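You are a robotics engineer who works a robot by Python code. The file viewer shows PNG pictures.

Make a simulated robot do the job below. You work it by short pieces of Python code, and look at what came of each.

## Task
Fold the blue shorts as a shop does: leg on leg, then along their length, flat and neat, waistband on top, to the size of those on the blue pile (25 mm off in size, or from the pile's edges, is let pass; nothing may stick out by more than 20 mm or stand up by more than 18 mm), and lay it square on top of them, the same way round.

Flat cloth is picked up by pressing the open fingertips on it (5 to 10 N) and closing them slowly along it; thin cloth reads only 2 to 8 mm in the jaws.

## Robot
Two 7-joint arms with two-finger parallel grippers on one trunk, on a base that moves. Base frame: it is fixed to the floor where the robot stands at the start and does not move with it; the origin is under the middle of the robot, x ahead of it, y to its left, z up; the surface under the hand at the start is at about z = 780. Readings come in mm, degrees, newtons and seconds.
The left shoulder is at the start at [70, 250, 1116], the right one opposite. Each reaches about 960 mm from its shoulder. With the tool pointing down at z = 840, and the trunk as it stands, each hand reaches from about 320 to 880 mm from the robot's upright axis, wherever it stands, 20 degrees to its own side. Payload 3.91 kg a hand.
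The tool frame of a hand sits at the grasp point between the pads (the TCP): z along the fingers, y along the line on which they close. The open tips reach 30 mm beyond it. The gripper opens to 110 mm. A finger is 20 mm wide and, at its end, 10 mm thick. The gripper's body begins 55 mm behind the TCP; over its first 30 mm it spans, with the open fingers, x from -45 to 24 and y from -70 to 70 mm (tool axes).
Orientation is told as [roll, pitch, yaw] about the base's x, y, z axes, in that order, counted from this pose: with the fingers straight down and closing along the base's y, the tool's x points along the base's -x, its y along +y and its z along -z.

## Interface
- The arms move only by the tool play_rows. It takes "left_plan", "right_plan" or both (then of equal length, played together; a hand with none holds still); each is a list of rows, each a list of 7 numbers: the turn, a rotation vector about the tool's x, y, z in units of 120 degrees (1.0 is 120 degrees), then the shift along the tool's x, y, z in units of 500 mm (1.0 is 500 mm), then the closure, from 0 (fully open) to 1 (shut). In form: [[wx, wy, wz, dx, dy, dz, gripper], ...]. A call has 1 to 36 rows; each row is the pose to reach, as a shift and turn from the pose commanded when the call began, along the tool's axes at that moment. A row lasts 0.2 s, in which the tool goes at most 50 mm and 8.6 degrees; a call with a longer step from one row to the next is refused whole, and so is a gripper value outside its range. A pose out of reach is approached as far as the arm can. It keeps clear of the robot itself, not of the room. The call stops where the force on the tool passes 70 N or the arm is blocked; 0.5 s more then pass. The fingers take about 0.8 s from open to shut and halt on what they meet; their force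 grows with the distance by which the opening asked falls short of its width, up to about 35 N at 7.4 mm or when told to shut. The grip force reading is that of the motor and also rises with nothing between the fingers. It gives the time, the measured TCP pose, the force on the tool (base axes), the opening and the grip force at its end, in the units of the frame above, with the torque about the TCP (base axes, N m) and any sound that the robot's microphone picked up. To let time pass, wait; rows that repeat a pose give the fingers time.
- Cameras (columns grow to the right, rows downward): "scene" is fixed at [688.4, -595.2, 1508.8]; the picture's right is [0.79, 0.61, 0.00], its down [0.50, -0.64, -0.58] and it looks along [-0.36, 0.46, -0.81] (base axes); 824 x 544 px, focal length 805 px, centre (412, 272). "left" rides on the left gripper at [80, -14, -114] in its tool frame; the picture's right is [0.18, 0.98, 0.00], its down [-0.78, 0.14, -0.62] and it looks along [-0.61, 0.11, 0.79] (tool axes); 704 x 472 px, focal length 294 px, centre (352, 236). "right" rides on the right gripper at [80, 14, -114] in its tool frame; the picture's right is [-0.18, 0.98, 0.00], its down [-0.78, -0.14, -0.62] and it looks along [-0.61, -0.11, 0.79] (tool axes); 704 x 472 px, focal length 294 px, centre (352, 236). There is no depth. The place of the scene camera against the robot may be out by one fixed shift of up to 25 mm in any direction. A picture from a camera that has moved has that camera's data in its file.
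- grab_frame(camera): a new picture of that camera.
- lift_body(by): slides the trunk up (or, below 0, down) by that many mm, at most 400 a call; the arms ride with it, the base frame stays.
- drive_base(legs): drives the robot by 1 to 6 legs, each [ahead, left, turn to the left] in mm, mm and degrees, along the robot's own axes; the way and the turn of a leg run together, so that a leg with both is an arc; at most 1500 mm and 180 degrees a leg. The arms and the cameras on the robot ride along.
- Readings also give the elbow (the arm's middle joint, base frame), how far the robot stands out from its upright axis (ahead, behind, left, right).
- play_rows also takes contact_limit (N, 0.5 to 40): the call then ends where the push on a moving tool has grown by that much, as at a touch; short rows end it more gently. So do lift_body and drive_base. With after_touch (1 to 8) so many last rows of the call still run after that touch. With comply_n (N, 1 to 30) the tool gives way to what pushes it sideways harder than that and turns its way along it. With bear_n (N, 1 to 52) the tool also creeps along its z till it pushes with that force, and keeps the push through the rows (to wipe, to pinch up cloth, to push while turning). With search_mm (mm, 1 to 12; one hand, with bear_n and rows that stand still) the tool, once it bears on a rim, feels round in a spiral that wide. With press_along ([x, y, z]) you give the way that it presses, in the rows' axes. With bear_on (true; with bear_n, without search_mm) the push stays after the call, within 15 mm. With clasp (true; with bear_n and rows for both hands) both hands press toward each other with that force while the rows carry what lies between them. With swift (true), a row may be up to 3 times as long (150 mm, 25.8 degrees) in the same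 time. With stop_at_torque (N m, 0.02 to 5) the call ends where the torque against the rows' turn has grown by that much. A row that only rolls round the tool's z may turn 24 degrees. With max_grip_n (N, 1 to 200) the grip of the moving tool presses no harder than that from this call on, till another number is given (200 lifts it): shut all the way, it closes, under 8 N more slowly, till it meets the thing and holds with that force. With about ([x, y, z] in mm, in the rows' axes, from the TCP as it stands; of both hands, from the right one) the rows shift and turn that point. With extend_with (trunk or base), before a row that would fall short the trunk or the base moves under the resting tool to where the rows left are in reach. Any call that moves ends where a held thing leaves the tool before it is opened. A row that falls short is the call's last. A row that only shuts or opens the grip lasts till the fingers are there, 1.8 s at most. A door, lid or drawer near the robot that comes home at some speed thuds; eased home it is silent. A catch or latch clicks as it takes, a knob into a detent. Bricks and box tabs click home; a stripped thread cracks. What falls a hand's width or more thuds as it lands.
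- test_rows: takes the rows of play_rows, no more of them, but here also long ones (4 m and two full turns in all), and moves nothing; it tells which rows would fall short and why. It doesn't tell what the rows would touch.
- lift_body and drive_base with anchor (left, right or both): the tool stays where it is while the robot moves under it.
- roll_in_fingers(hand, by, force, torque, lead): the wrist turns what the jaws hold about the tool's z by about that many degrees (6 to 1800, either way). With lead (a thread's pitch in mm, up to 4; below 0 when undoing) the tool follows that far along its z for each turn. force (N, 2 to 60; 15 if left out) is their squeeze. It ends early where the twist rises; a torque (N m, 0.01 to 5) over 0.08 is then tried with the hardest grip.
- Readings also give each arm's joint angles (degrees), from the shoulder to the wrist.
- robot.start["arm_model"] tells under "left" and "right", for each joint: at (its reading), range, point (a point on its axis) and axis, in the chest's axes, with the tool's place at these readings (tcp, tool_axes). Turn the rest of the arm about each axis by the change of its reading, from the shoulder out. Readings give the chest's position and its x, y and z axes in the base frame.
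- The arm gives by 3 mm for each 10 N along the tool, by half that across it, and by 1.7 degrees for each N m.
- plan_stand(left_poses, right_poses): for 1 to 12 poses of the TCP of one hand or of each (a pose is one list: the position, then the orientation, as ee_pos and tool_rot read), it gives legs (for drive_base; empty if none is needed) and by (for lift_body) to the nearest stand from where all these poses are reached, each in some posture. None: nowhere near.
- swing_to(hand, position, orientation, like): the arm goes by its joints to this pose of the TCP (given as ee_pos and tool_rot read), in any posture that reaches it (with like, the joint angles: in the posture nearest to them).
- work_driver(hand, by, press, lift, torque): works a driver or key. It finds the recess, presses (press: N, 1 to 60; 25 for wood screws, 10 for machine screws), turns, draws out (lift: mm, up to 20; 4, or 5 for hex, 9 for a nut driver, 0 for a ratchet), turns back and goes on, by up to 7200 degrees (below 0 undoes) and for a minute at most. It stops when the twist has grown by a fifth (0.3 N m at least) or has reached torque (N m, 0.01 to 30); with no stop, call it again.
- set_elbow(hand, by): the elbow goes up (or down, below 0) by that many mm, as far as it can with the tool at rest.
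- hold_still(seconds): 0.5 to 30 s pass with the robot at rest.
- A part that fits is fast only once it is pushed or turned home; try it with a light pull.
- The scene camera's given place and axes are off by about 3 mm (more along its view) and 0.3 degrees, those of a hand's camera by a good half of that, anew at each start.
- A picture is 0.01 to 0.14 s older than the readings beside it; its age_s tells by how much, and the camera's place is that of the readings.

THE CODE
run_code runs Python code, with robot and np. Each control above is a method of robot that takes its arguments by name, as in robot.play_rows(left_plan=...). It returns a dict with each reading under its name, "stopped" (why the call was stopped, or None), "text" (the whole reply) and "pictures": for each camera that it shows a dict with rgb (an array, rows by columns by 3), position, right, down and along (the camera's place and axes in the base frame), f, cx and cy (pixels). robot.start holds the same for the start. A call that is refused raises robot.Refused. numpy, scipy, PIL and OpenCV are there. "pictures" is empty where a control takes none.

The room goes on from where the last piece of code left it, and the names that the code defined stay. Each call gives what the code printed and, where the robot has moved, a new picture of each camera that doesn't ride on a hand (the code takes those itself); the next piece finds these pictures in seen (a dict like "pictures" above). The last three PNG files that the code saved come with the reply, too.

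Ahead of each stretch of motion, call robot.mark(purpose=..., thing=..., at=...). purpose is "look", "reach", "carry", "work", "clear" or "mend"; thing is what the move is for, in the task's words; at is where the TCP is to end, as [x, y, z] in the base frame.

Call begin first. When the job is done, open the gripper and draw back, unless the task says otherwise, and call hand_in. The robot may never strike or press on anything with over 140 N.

Request:
begin()

```text
The code runs in /workdir/runs/start0.
t: 0.0
left_ee_pos: [496.3, -80.0, 1081.0]
left_tool_rot: [-0.3, -0.1, -0.2]
left_wrist_force: [0.0, 0.0, 0.0]
left_torque: [0.0, 0.0, 0.0]
left_finger_gap: 109.9
left_gripper_force: 0.0
left_joint angles: [104.9, 8.3, -83.7, 93.8, -74.9, 96.9, -93.0]
left_elbow: [454.9, 288.0, 1220.9]
right_ee_pos: [385.2, -430.8, 1057.4]
right_tool_rot: [0.5, 0.3, 0.0]
right_wrist_force: [0.0, 0.0, 0.0]
right_torque: [0.0, 0.0, 0.0]
right_finger_gap: 109.9
right_gripper_force: 0.0
right_joint angles: [149.6, 86.4, -127.7, 126.3, -73.7, 105.3, -138.9]
right_elbow: [101.0, -648.1, 1145.9]
trunk travel left (down, up): [-551.0, 389.0]
robot x, y, heading: [3.3, -2.2, -0.0]
stands out: [540.0, 290.0, 350.0, 720.0]
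chest position: [3.4, -2.0, 1115.8]
chest axes: [[1.0, 0.0, -0.0032], [0.0, 1.0, 0.0019], [0.0032, -0.0019, 1.0]]
at 0 s; pictures: scene
```

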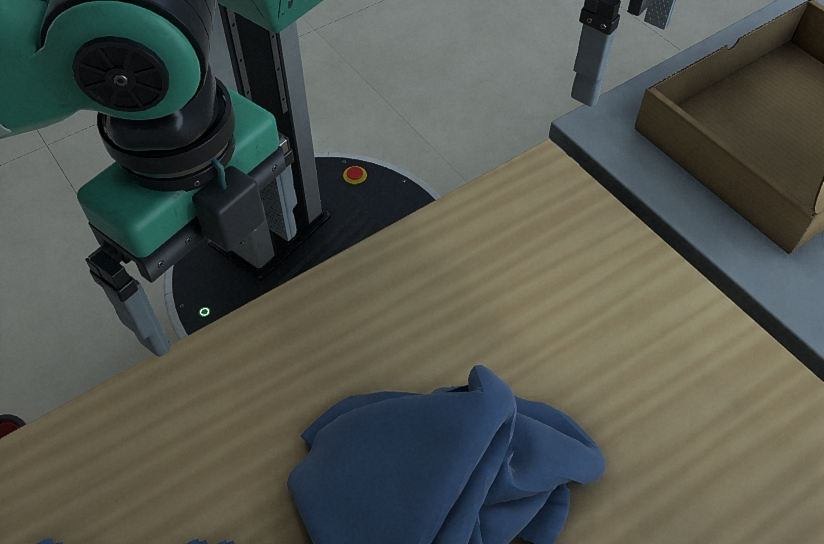

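```python
from PIL import Image
import json
print(robot.start.keys())
def grab(cam, name=None):
    r = robot.grab_frame(camera=cam)
    p = r['pictures'][cam]
    Image.fromarray(p['rgb']).save((name or cam)+'.png')
    return p
P={}
for c in ['left','right','scene']:
    P[c]=grab(c)
    print(c,{k:v for k,v in P[c].items() if k!='rgb'})
print(robot.start['arm_model'])
print([m for m in dir(robot) if not m.startswith('_')])
```

```text
dict_keys(['stopped', 'text', 't', 'left_ee_pos', 'left_tool_rot', 'left_wrist_force', 'left_torque', 'left_finger_gap', 'left_gripper_force', 'left_joint angles', 'left_elbow', 'right_ee_pos', 'right_tool_rot', 'right_wrist_force', 'right_torque', 'right_finger_gap', 'right_gripper_force', 'right_joint angles', 'right_elbow', 'trunk travel left (down, up)', 'robot x, y, heading', 'stands out', 'chest position', 'chest axes', 'pictures', 'arm_model'])
left {'position': array([ 415.9,  -92.7, 1193.7]), 'right': array([-0.1758,  0.9844, -0.005 ]), 'down': array([0.7743, 0.1414, 0.6168]), 'along': array([ 0.6079,  0.1046, -0.7871]), 'f': 294.1, 'cx': 352.0, 'cy': 236.0, 'age_s': 0.036}
right {'position': array([ 306.1, -416.7, 1171.6]), 'right': array([0.178 , 0.984 , 0.0089]), 'down': array([ 0.7786, -0.1463,  0.6101]), 'along': array([ 0.6018, -0.1018, -0.7922]), 'f': 294.1, 'cx': 352.0, 'cy': 236.0, 'age_s': 0.034}
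scene {'position': array([ 688.4, -595.2, 1508.8]), 'right': array([0.7907, 0.6122, 0.    ]), 'down': array([ 0.4982, -0.6434, -0.5813]), 'along': array([-0.3559,  0.4596, -0.8137]), 'f': 804.7, 'cx': 412.0, 'cy': 272.0, 'age_s': 0.036}
{'left': {'at': [104.87, 8.35, -83.66, 93.77, -74.92, 96.88, -93.02], 'range': [[-66.0, 170.0], [-23.0, 147.0], [-147.0, 147.0], [2.0, 144.0], [-164.0, 164.0], [-115.0, 115.0], [-172.0, 172.0]], 'point': [[66.5, 176.5, 0.2], [66.5, 252.1, 0.1], [181.1, 269.6, 30.9], [450.9, 290.7, 105.7], [475.7, 175.0, 126.2], [487.7, -74.2, 158.6], [488.2, -74.7, 103.6]], 'axis': [[0.0, -1.0, 0.0019], [-0.2597, 0.0018, 0.9657], [-0.9555, -0.1456, -0.2567], [0.2736, -0.1111, -0.9554], [-0.0476, 0.9905, -0.1288], [0.9988, 0.0491, 0.0079], [-0.0084, 0.0088, 0.9999]], 'slides': [False, False, False, False, False, False, False], 'tcp': [489.3, -75.8, -31.4], 'tool_axes': [[-1.0, 0.0035, -0.0084], [0.0036, 1.0, -0.0087], [0.0084, -0.0088, -0.9999]]}, 'right': {'at': [149.55, 86.37, -127.65, 126.31, -73.68, 105.31, -138.91], 'range': [[-66.0, 170.0], [-23.0, 147.0], [-147.0, 147.0], [2.0, 144.0], [-164.0, 164.0], [-115.0, 115.0], [-172.0, 172.0]], 'point': [[66.5, -172.3, 0.9], [66.5, -247.9, 1.0], [70.3, -367.6, 7.8], [97.8, -646.0, 31.2], [195.3, -586.7, 68.3], [378.3, -427.7, 135.7], [378.3, -427.4, 80.8]], 'axis': [[0.0, -1.0, 0.0019], [0.8637, -0.001, -0.504], [0.0319, -0.9979, 0.0566], [-0.3766, 0.0405, 0.9255], [0.7272, 0.6319, 0.2682], [-0.6566, 0.7542, 0.0034], [0.001, 0.0054, -1.0]], 'slides': [False, False, False, False, False, False, False], 'tcp': [378.5, -426.7, -54.2], 'tool_axes': [[-1.0, 0.0008, -0.001], [0.0008, 1.0, 0.0054], [0.001, 0.0054, -1.0]]}}
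['Refused', 'start']
at 0 s; pictures: left.png, right.png, scene.png
```

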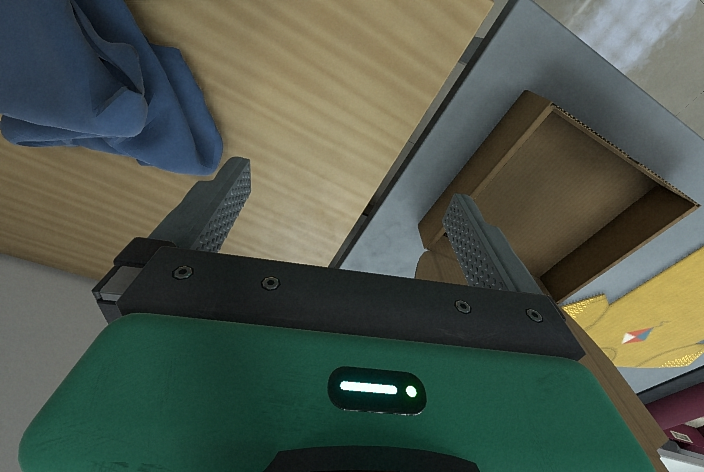

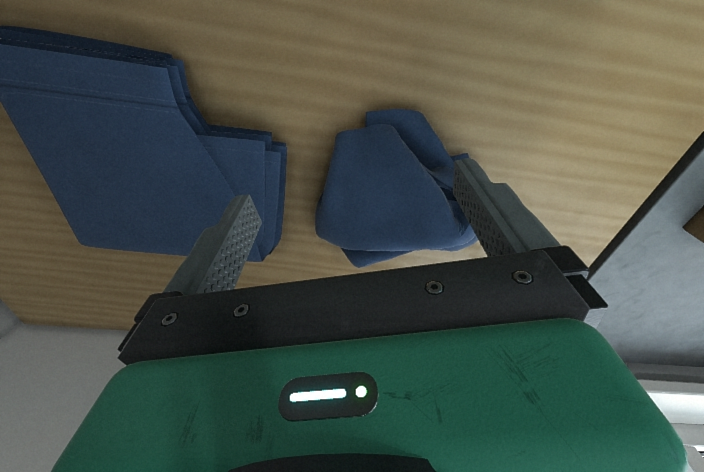

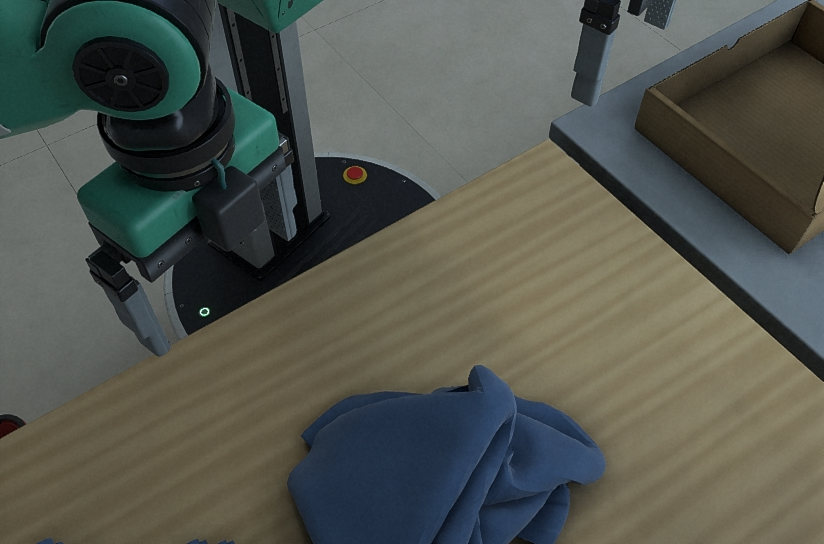

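```python
import cv2
def ray(p,u,v):
    d=p['along']+p['right']*(u-p['cx'])/p['f']+p['down']*(v-p['cy'])/p['f']
    return d/np.linalg.norm(d)
def hit(p,u,v,z=780):
    d=ray(p,u,v); o=p['position']
    return o+d*(z-o[2])/d[2]
def proj(p,X):
    X=np.asarray(X,float)-p['position']
    w=X@p['along']
    return np.stack([p['cx']+p['f']*(X@p['right'])/w,p['cy']+p['f']*(X@p['down'])/w],-1),w
def ortho(p,z=780,x0=100,x1=1100,y0=-1100,y1=400,s=1.0,grid=100,gain=1.0,name=None):
    # image: up=+x, left=+y
    xs=np.arange(x1,x0,-1/s); ys=np.arange(y1,y0,-1/s)
    Y,X=np.meshgrid(ys,xs)
    uv,w=proj(p,np.stack([X,Y,np.full_like(X,z)],-1))
    uv[w<=0]=-10
    im=cv2.remap(p['rgb'],uv[...,0].astype(np.float32),uv[...,1].astype(np.float32),cv2.INTER_CUBIC)
    im=np.clip(im.astype(float)*gain,0,255).astype(np.uint8)
    if grid:
        ov=im.copy()
        for x in range(int(np.ceil(x0/grid))*grid,int(x1)+1,grid):
            r=int((x1-x)*s); cv2.line(ov,(0,r),(im.shape[1],r),(255,255,255),1)
        for y in range(int(np.ceil(y0/grid))*grid,int(y1)+1,grid):
            c=int((y1-y)*s); cv2.line(ov,(c,0),(c,im.shape[0]),(255,255,255),1)
        im=cv2.addWeighted(ov,0.25,im,0.75,0)
        for x in range(int(np.ceil(x0/grid))*grid,int(x1)+1,grid):
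            r=int((x1-x)*s); cv2.putText(im,str(x),(2,r-2),0,0.4,(255,255,0),1)
        for y in range(int(np.ceil(y0/grid))*grid,int(y1)+1,grid):
            c=int((y1-y)*s); cv2.putText(im,str(y),(c+2,12),0,0.4,(255,255,0),1)
    if name: Image.fromarray(im).save(name+'.png')
    return im
for c in P: ortho(P[c],x0=0,x1=1300,y0=-1200,y1=500,s=0.7,gain=1.4,name='o_'+c)
```

```text
at 0 s; pictures: o_left.png, o_right.png, o_scene.png
```

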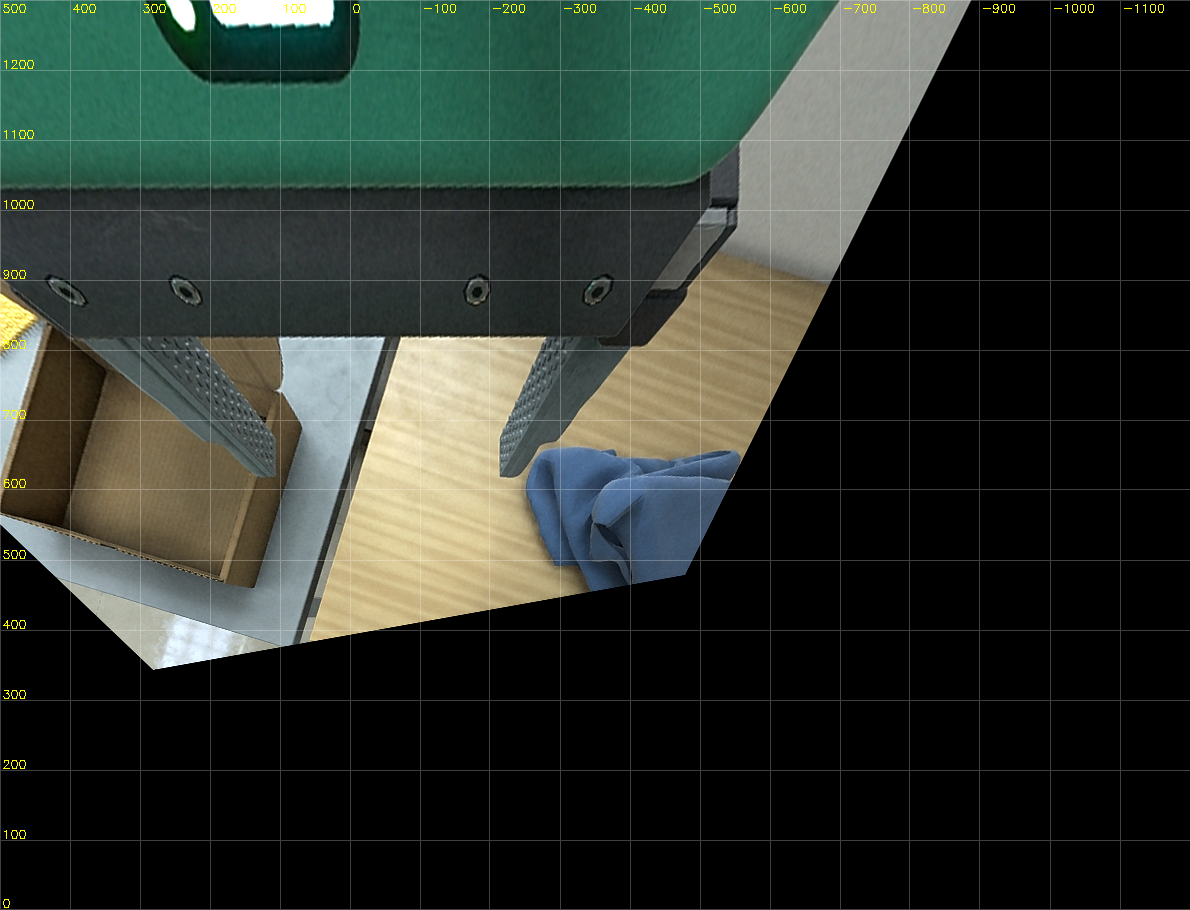

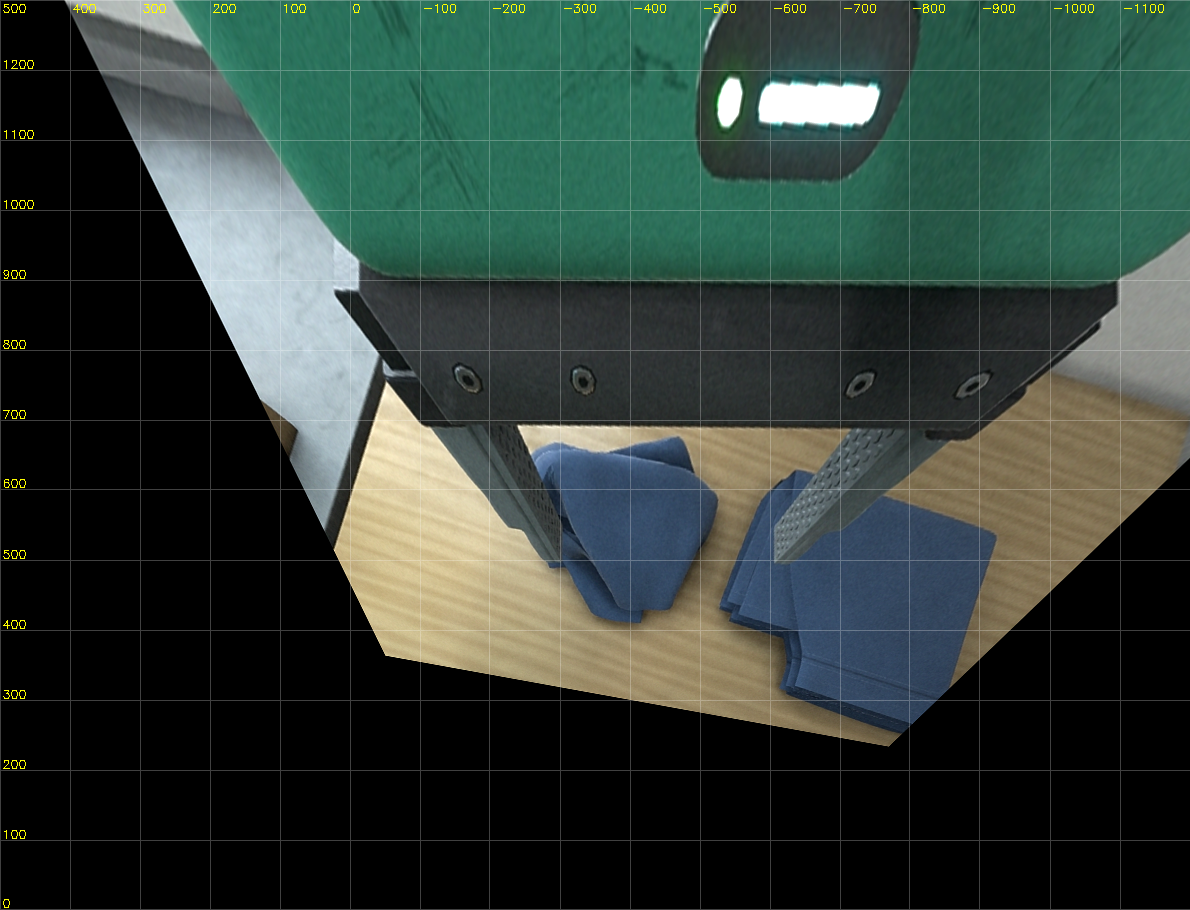

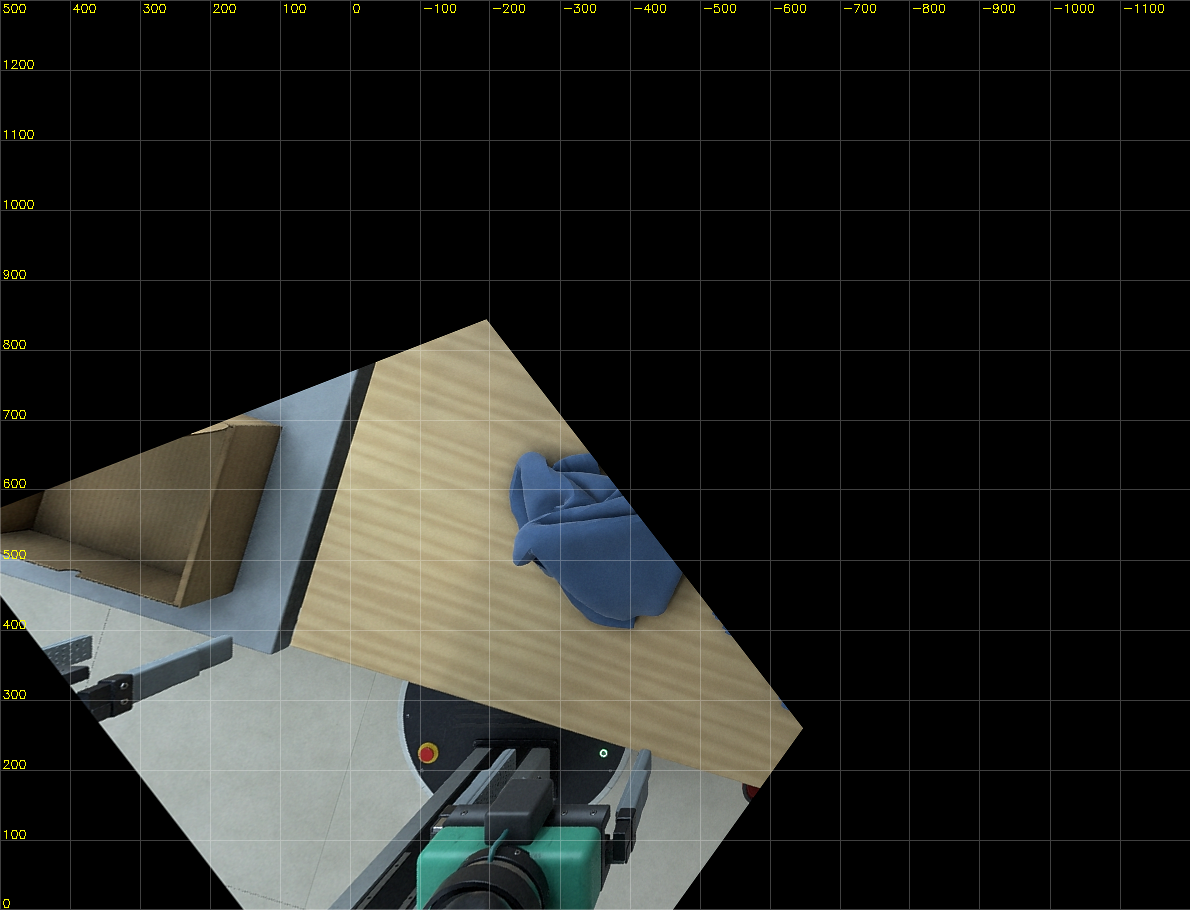

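```python
def crop(p,box,s=3,gain=1.0,name='crop',gamma=1.0):
    im=Image.fromarray(p['rgb']).crop(box); im=im.resize((int(im.width*s),int(im.height*s)),Image.BICUBIC)
    a=(np.clip(np.asarray(im).astype(float)*gain/255,0,1)**gamma*255).astype(np.uint8)
    Image.fromarray(a).save(name+'.png')
crop(P['right'],(0,0,520,290),2.6,2.0,'c1')
crop(P['left'],(0,0,260,200),4.5,1.8,'c2')
crop(P['scene'],(270,340,630,544),3.5,1.8,'c3')
```

```text
at 0 s; pictures: c1.png, c2.png, c3.png
```

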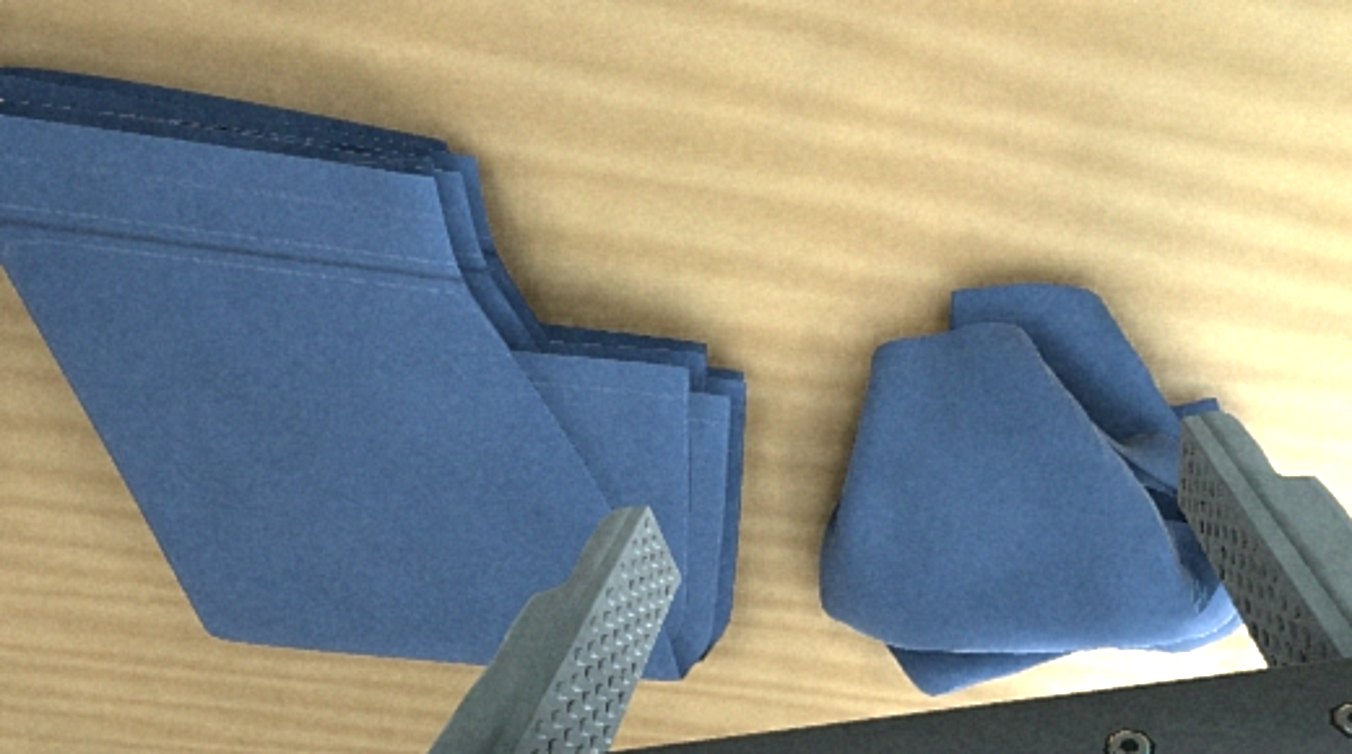

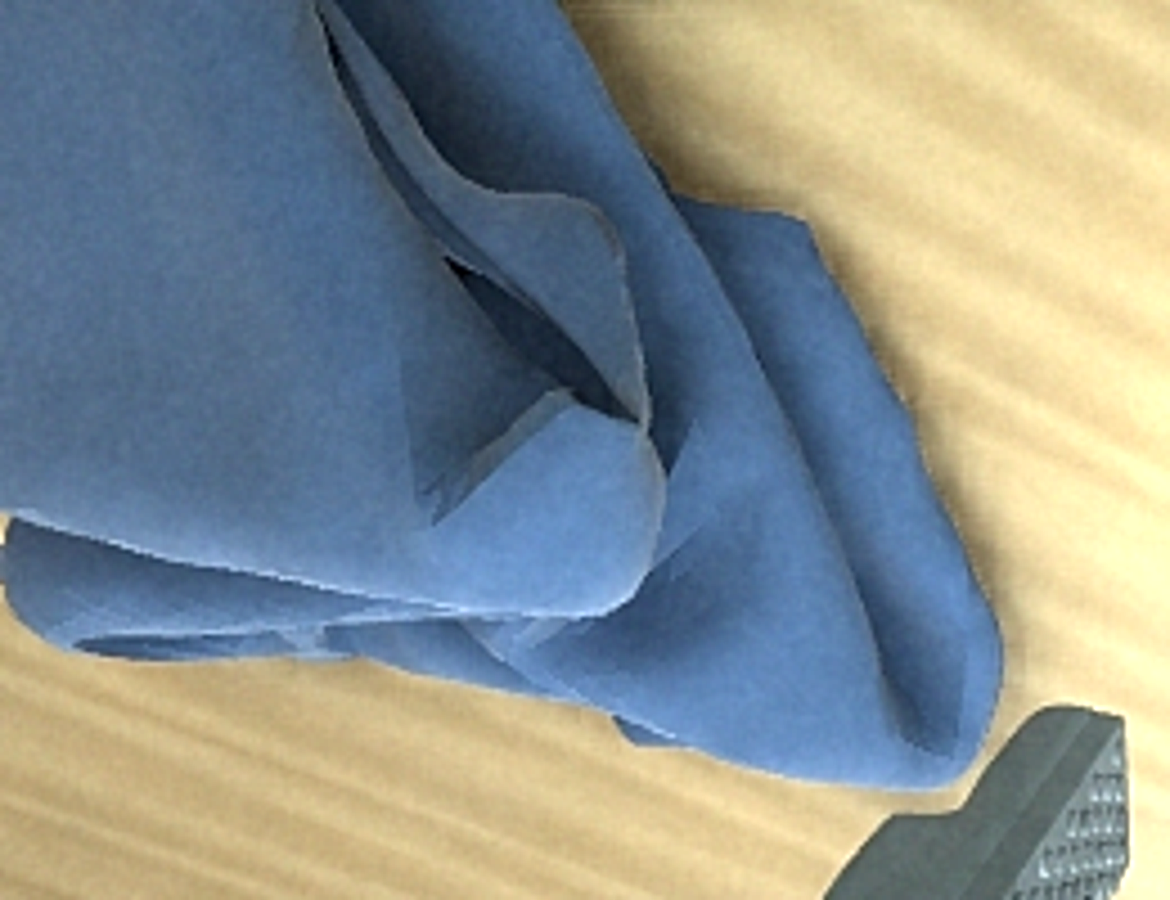

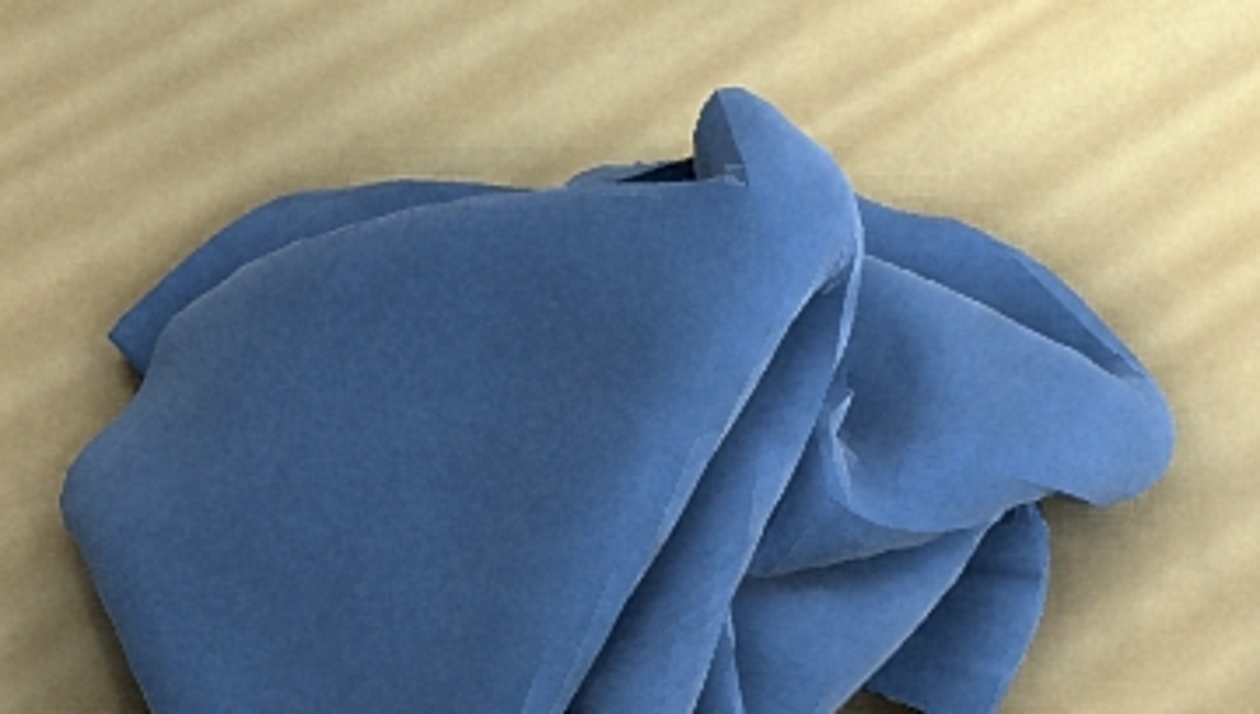

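```python
S=P['scene'];R=P['right'];L=P['left']
for nm,p,pts in [('scene',S,[(550,140),(0,440),(823,378),(300,275)]),('left',L,[(494,0),(330,266),(0,252),(90,279)]),('right',R,[(703,133),(590,270),(20,321),(120,329)])]:
    print(nm,[hit(p,*q).round(0)[:2] for q in pts])
crop(P['scene'],(480,440,620,544),8,2.0,'c3')
ortho(R,z=810,x0=200,x1=750,y0=-1000,y1=-450,s=2,gain=2.0,grid=50,name='o_right')
```

```text
scene [array([382.,  85.]), array([ 177., -586.]), array([781., -32.]), array([ 274., -263.])]
left [array([384.,  58.]), array([816., -67.]), array([ 892., -683.]), array([ 940., -542.])]
right [array([519.,  25.]), array([764., -45.]), array([  698., -1202.]), array([  763., -1014.])]
at 0 s; pictures: c3.png, o_right.png
```

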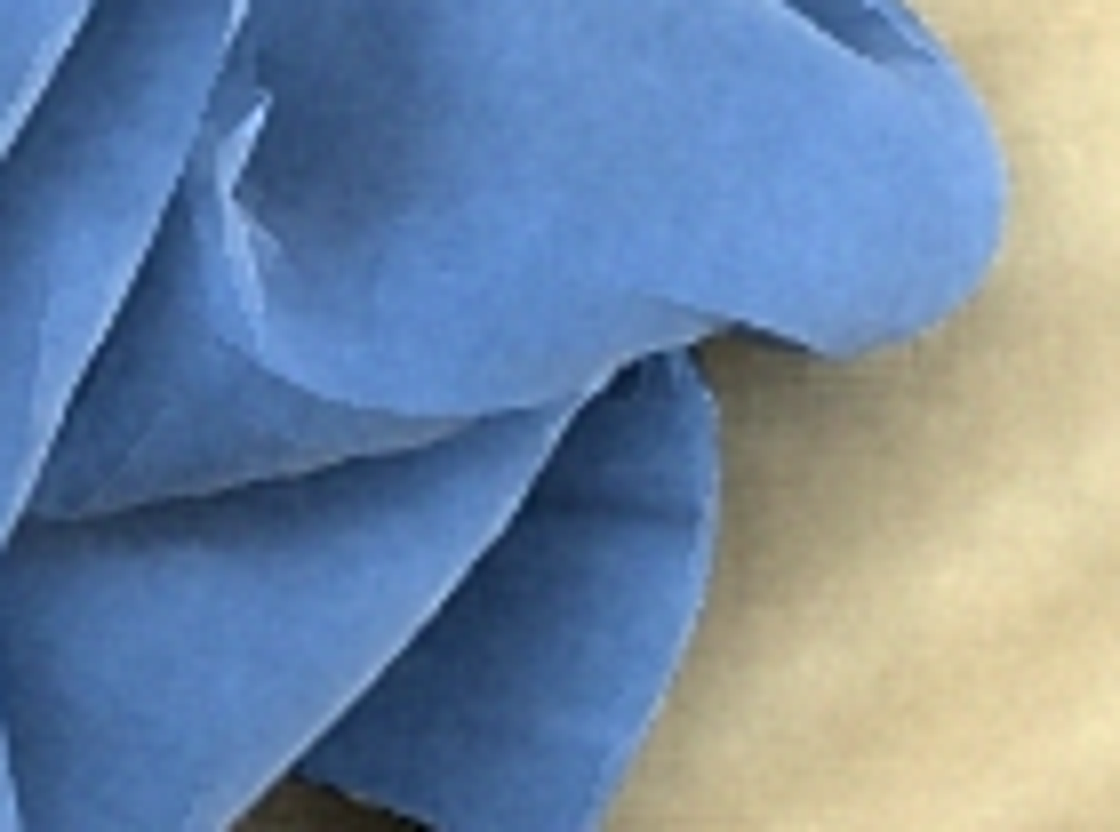

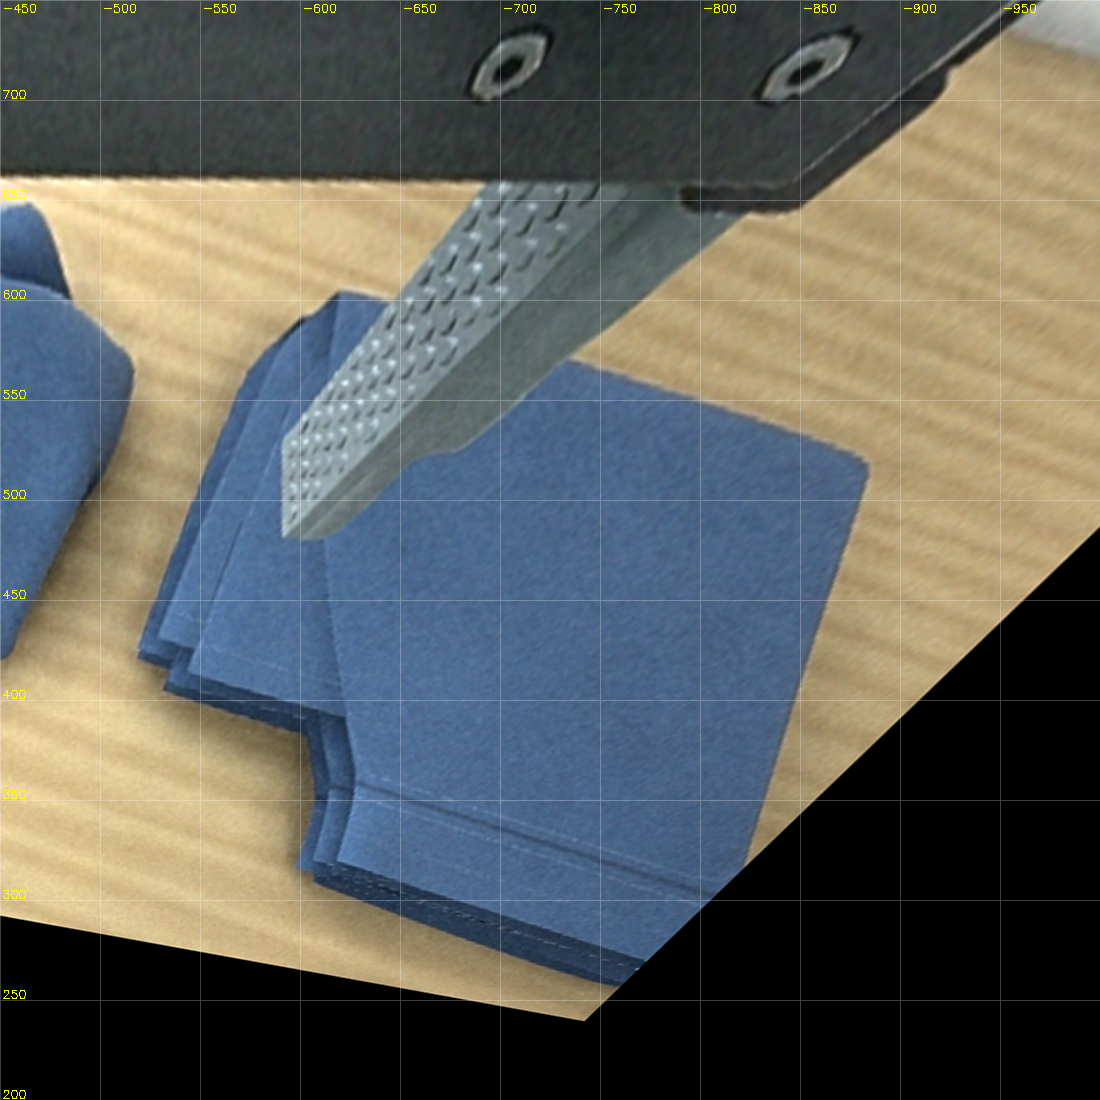

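```python
crop(S,(0,360,140,470),8,2.0,'c1')
for z in [0,200,400,600]: print(z,hit(S,25,424,z).round(),hit(S,10,414,z).round())
for z in [0,100,150,200,250,300]: print('base',z,[hit(S,*q,z).round()[:2] for q in [(170,280),(180,335),(436,200),(340,156)]])
ortho(S,z=0,x0=-1200,x1=600,y0=-1000,y1=1000,s=0.5,gain=1.5,name='o_scene')
```

```text
0 [-361. -524.    0.] [-403. -529.    0.]
200 [-222. -533.  200.] [-259. -538.  200.]
400 [ -82. -543.  400.] [-114. -547.  400.]
600 [  57. -552.  600.] [  31. -555.  600.]
base 0 [array([-396., -100.]), array([-268., -187.]), array([-58., 465.]), array([-342.,  433.])]
base 100 [array([-324., -133.]), array([-205., -214.]), array([ -9., 395.]), array([-274.,  365.])]
base 150 [array([-288., -149.]), array([-173., -227.]), array([ 16., 360.]), array([-240.,  331.])]
base 200 [array([-252., -165.]), array([-142., -241.]), array([ 41., 325.]), array([-205.,  297.])]
base 250 [array([-216., -182.]), array([-110., -254.]), array([ 66., 290.]), array([-171.,  263.])]
base 300 [array([-180., -198.]), array([ -78., -268.]), array([ 90., 255.]), array([-137.,  229.])]
at 0 s; pictures: c1.png, o_scene.png
```

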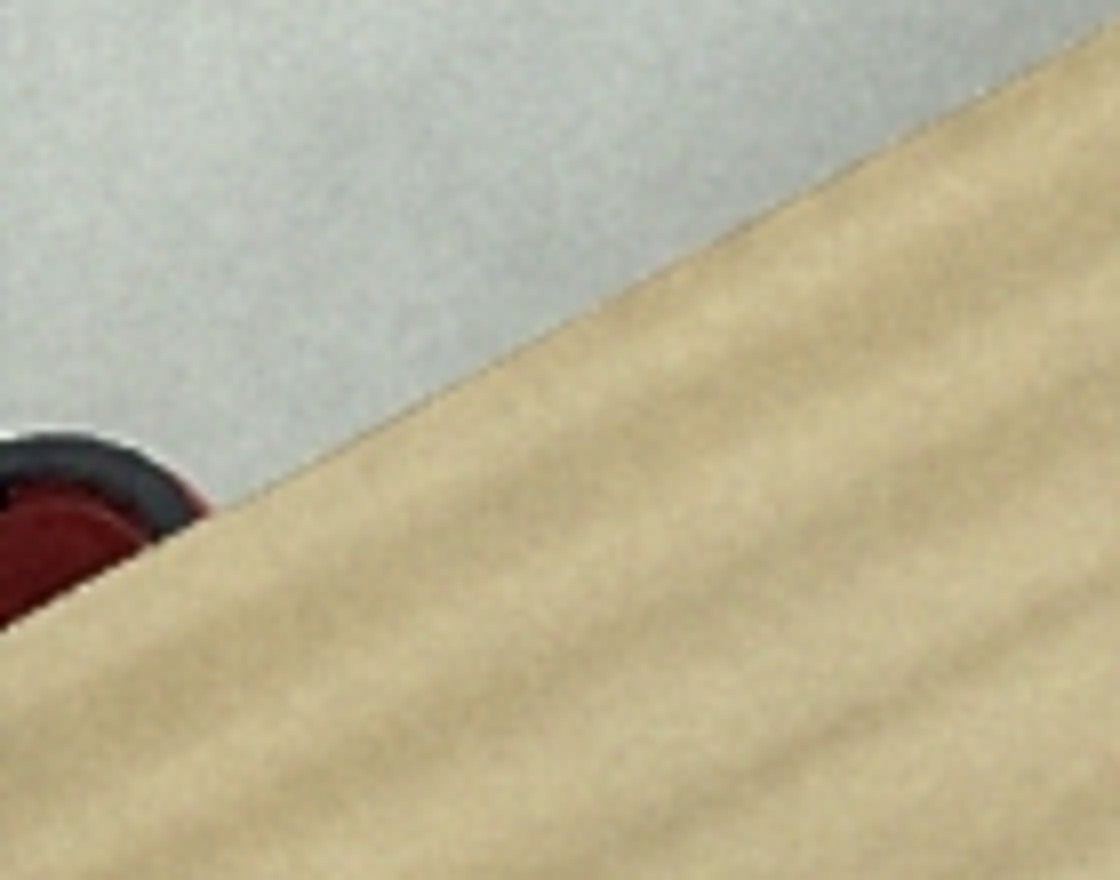

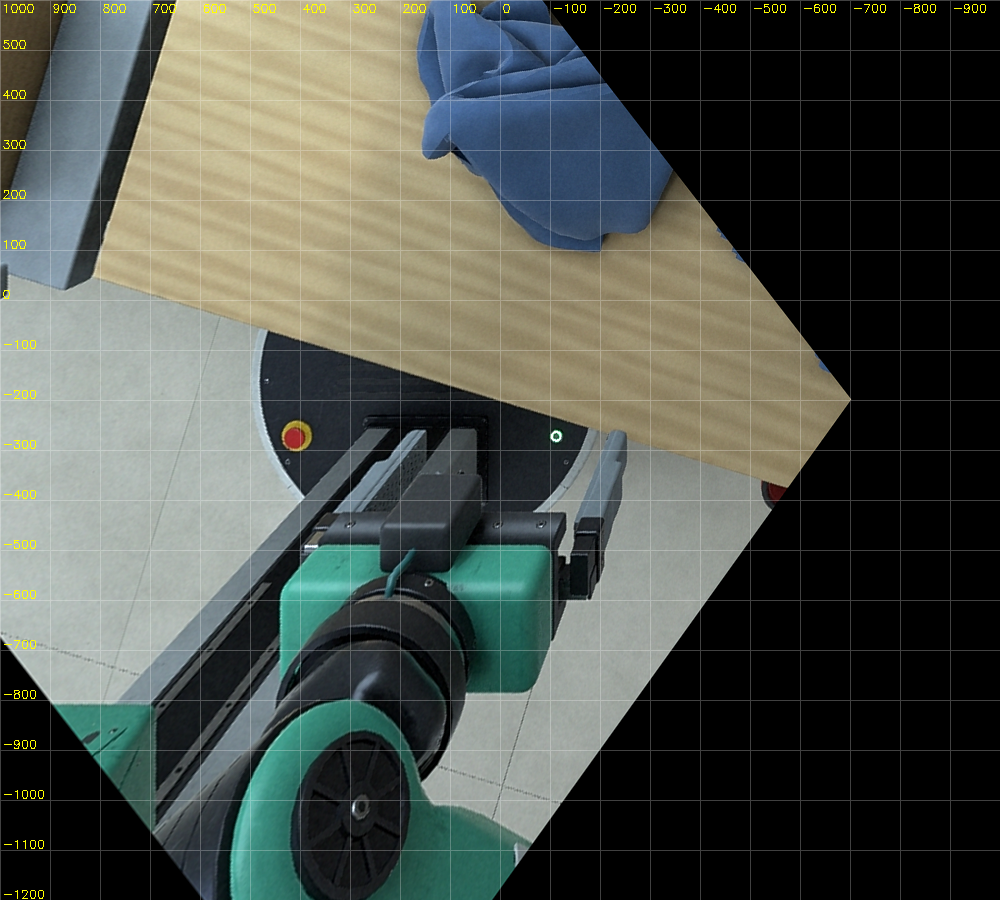

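```python
from scipy.spatial.transform import Rotation as Rot, Slerp
from scipy.interpolate import PchipInterpolator
TH=np.radians(-16.5)
TM=np.array([[np.cos(TH),-np.sin(TH),0],[np.sin(TH),np.cos(TH),0],[0,0,1]])  # table->base
def B(p): return TM@np.asarray(p,float)
def T(p): return TM.T@np.asarray(p,float)
R0=np.diag([-1.,1,-1])
def Rm(rpy): return Rot.from_euler('xyz',rpy,degrees=True).as_matrix()@R0
def rpy(Rb): return Rot.from_matrix(Rb@R0).as_euler('xyz',degrees=True)
SC_OFF=np.array([0.,-22,0])
def tcam(p,scene=False):
    q=dict(p)
    q['position']=T(p['position']+(SC_OFF if scene else 0))
    for k in ['right','down','along']: q[k]=T(p[k])
    return q
def look(c,name=None):
    p=robot.grab_frame(camera=c)['pictures'][c]
    if name: Image.fromarray(p['rgb']).save(name+'.png')
    return tcam(p,c=='scene')
ST=dict(robot.start)
def upd(r,show=True):
    global ST
    ST={**ST,**{k:v for k,v in r.items() if k!='pictures'}}
    if show:
        print('t',r.get('t'),'stopped:',r.get('stopped'))
        for h in ['left','right']:
            p,Rr=pose(h)
            print(' ',h,p.round(1),rpy(Rr).round(1),'F',T(ST[h+'_wrist_force']).round(1),'gap',ST[h+'_finger_gap'],'gf',ST[h+'_gripper_force'],'j',np.round(ST[h+'_joint angles']).astype(int).tolist(),'elb',T(ST[h+'_elbow']).round())
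    return r
def pose(h): return T(ST[h+'_ee_pos']), TM.T@Rm(ST[h+'_tool_rot'])
P0={c:tcam(P[c],c=='scene') for c in P}
robot.mark(purpose='reach',thing='blue shorts',at=B([536,-198,1081]).tolist())
r=upd(robot.drive_base(legs=[[10,-122,-16.5]]))
print(r['text'])
P1={c:look(c,c) for c in ['left','right']}
```

```text
t 1.7 stopped: None
  left [ 522.9 -199.5 1080.4] [-0.1 -0.1 -0.2] F [-0.3  0.4 -0.1] gap 109.9 gf 0.0 j [105, 8, -84, 94, -75, 97, -93] elb [ 482.  170. 1221.]
  right [ 412.3 -550.1 1056.7] [ 0.7  0.4 -0.1] F [-0.1 -0.   0.2] gap 109.9 gf 0.0 j [150, 86, -128, 126, -74, 105, -139] elb [ 129. -766. 1145.]
t: 1.7
left_ee_pos: [444.7, -339.8, 1080.4]
left_tool_rot: [-0.1, -0.1, -16.7]
left_wrist_force: [-0.2, 0.5, -0.1]
left_torque: [-0.07, -0.02, 0.01]
left_finger_gap: 109.9
left_gripper_force: 0.0
left_joint angles: [104.9, 8.2, -83.7, 93.6, -74.9, 97.0, -93.1]
left_elbow: [510.1, 26.1, 1220.9]
right_ee_pos: [239.1, -644.6, 1056.7]
right_tool_rot: [0.7, 0.4, -16.6]
right_wrist_force: [-0.1, 0.0, 0.2]
right_torque: [-0.02, -0.01, -0.01]
right_finger_gap: 109.9
right_gripper_force: 0.0
right_joint angles: [149.5, 86.4, -127.6, 126.2, -73.6, 105.3, -139.0]
right_elbow: [-94.0, -771.2, 1145.1]
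trunk travel left (down, up): [-551.0, 389.0]
robot x, y, heading: [-3.8, -119.5, -16.4]
stands out: [540.0, 290.0, 350.0, 730.0]
chest position: [-5.4, -125.0, 1115.9]
chest axes: [[0.9589, -0.2836, -0.0032], [0.2836, 0.9589, 0.0033], [0.0021, -0.0041, 1.0]]
at 2 s; pictures: scene, left.png, right.png
```

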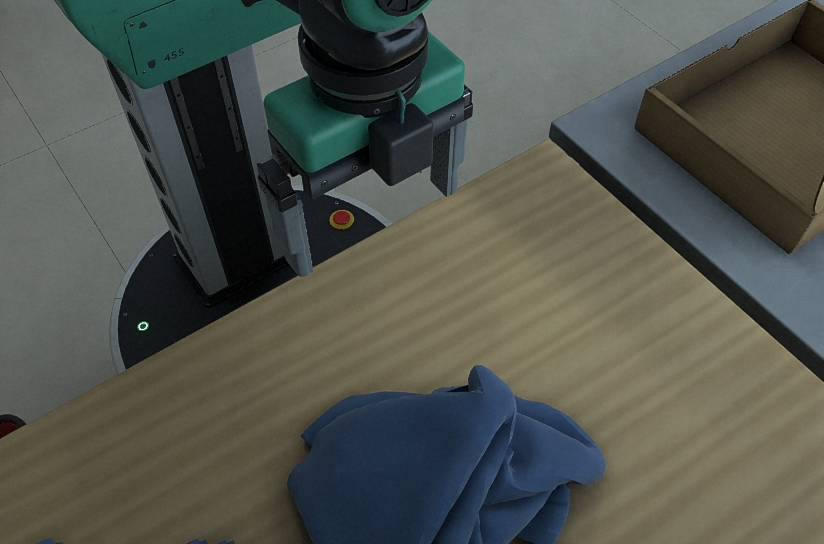

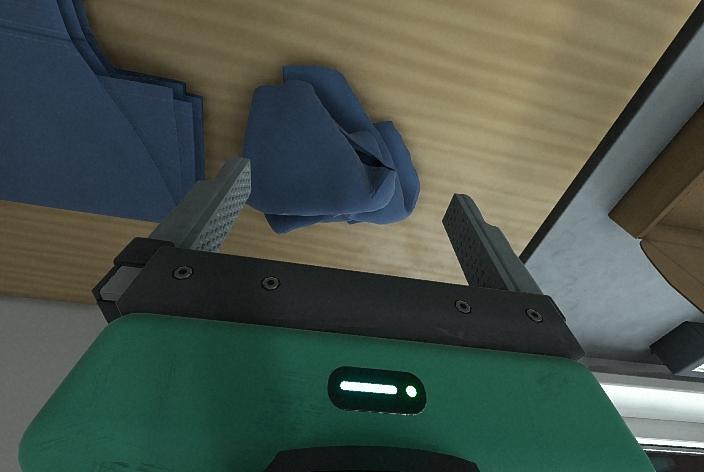

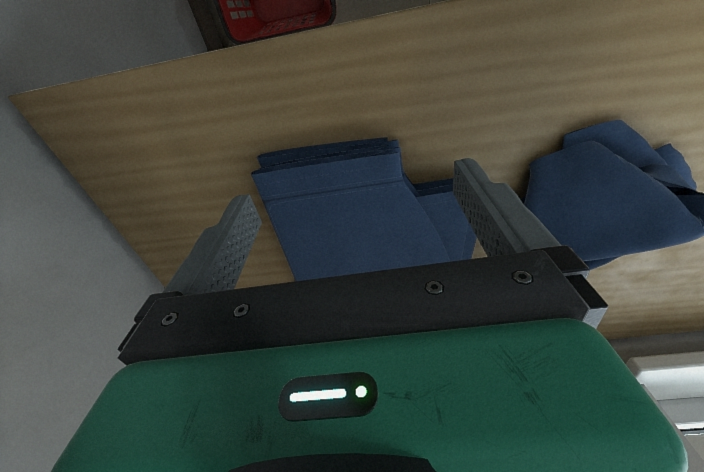

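```python
def tri(*obs):
    A=np.zeros((3,3));b=np.zeros(3)
    for p,u,v in obs:
        d=ray(p,u,v);M=np.eye(3)-np.outer(d,d);A+=M;b+=M@p['position']
    X=np.linalg.solve(A,b)
    return X.round(1),[np.round(proj(p,X)[0]-[u,v],1).tolist() for p,u,v in obs]
ortho(P1['right'],x0=200,x1=1000,y0=-1200,y1=100,s=1,gain=1.8,name='o_right')
crop(P1['left'],(0,0,440,260),3,2.2,'c1')
crop(P1['right'],(230,100,704,290),3,2.2,'c2')
for z in [0,100,200,300]: print(z,[hit(P1['right'],*q,z).round()[:2] for q in [(335,20),(235,42),(333,0)]])
```

```text
0 [array([ 350., -581.]), array([ 348., -920.]), array([ 300., -576.])]
100 [array([ 349., -577.]), array([ 347., -887.]), array([ 303., -573.])]
200 [array([ 347., -573.]), array([ 346., -854.]), array([ 306., -569.])]
300 [array([ 346., -569.]), array([ 345., -821.]), array([ 308., -566.])]
at 2 s; pictures: o_right.png, c1.png, c2.png
```

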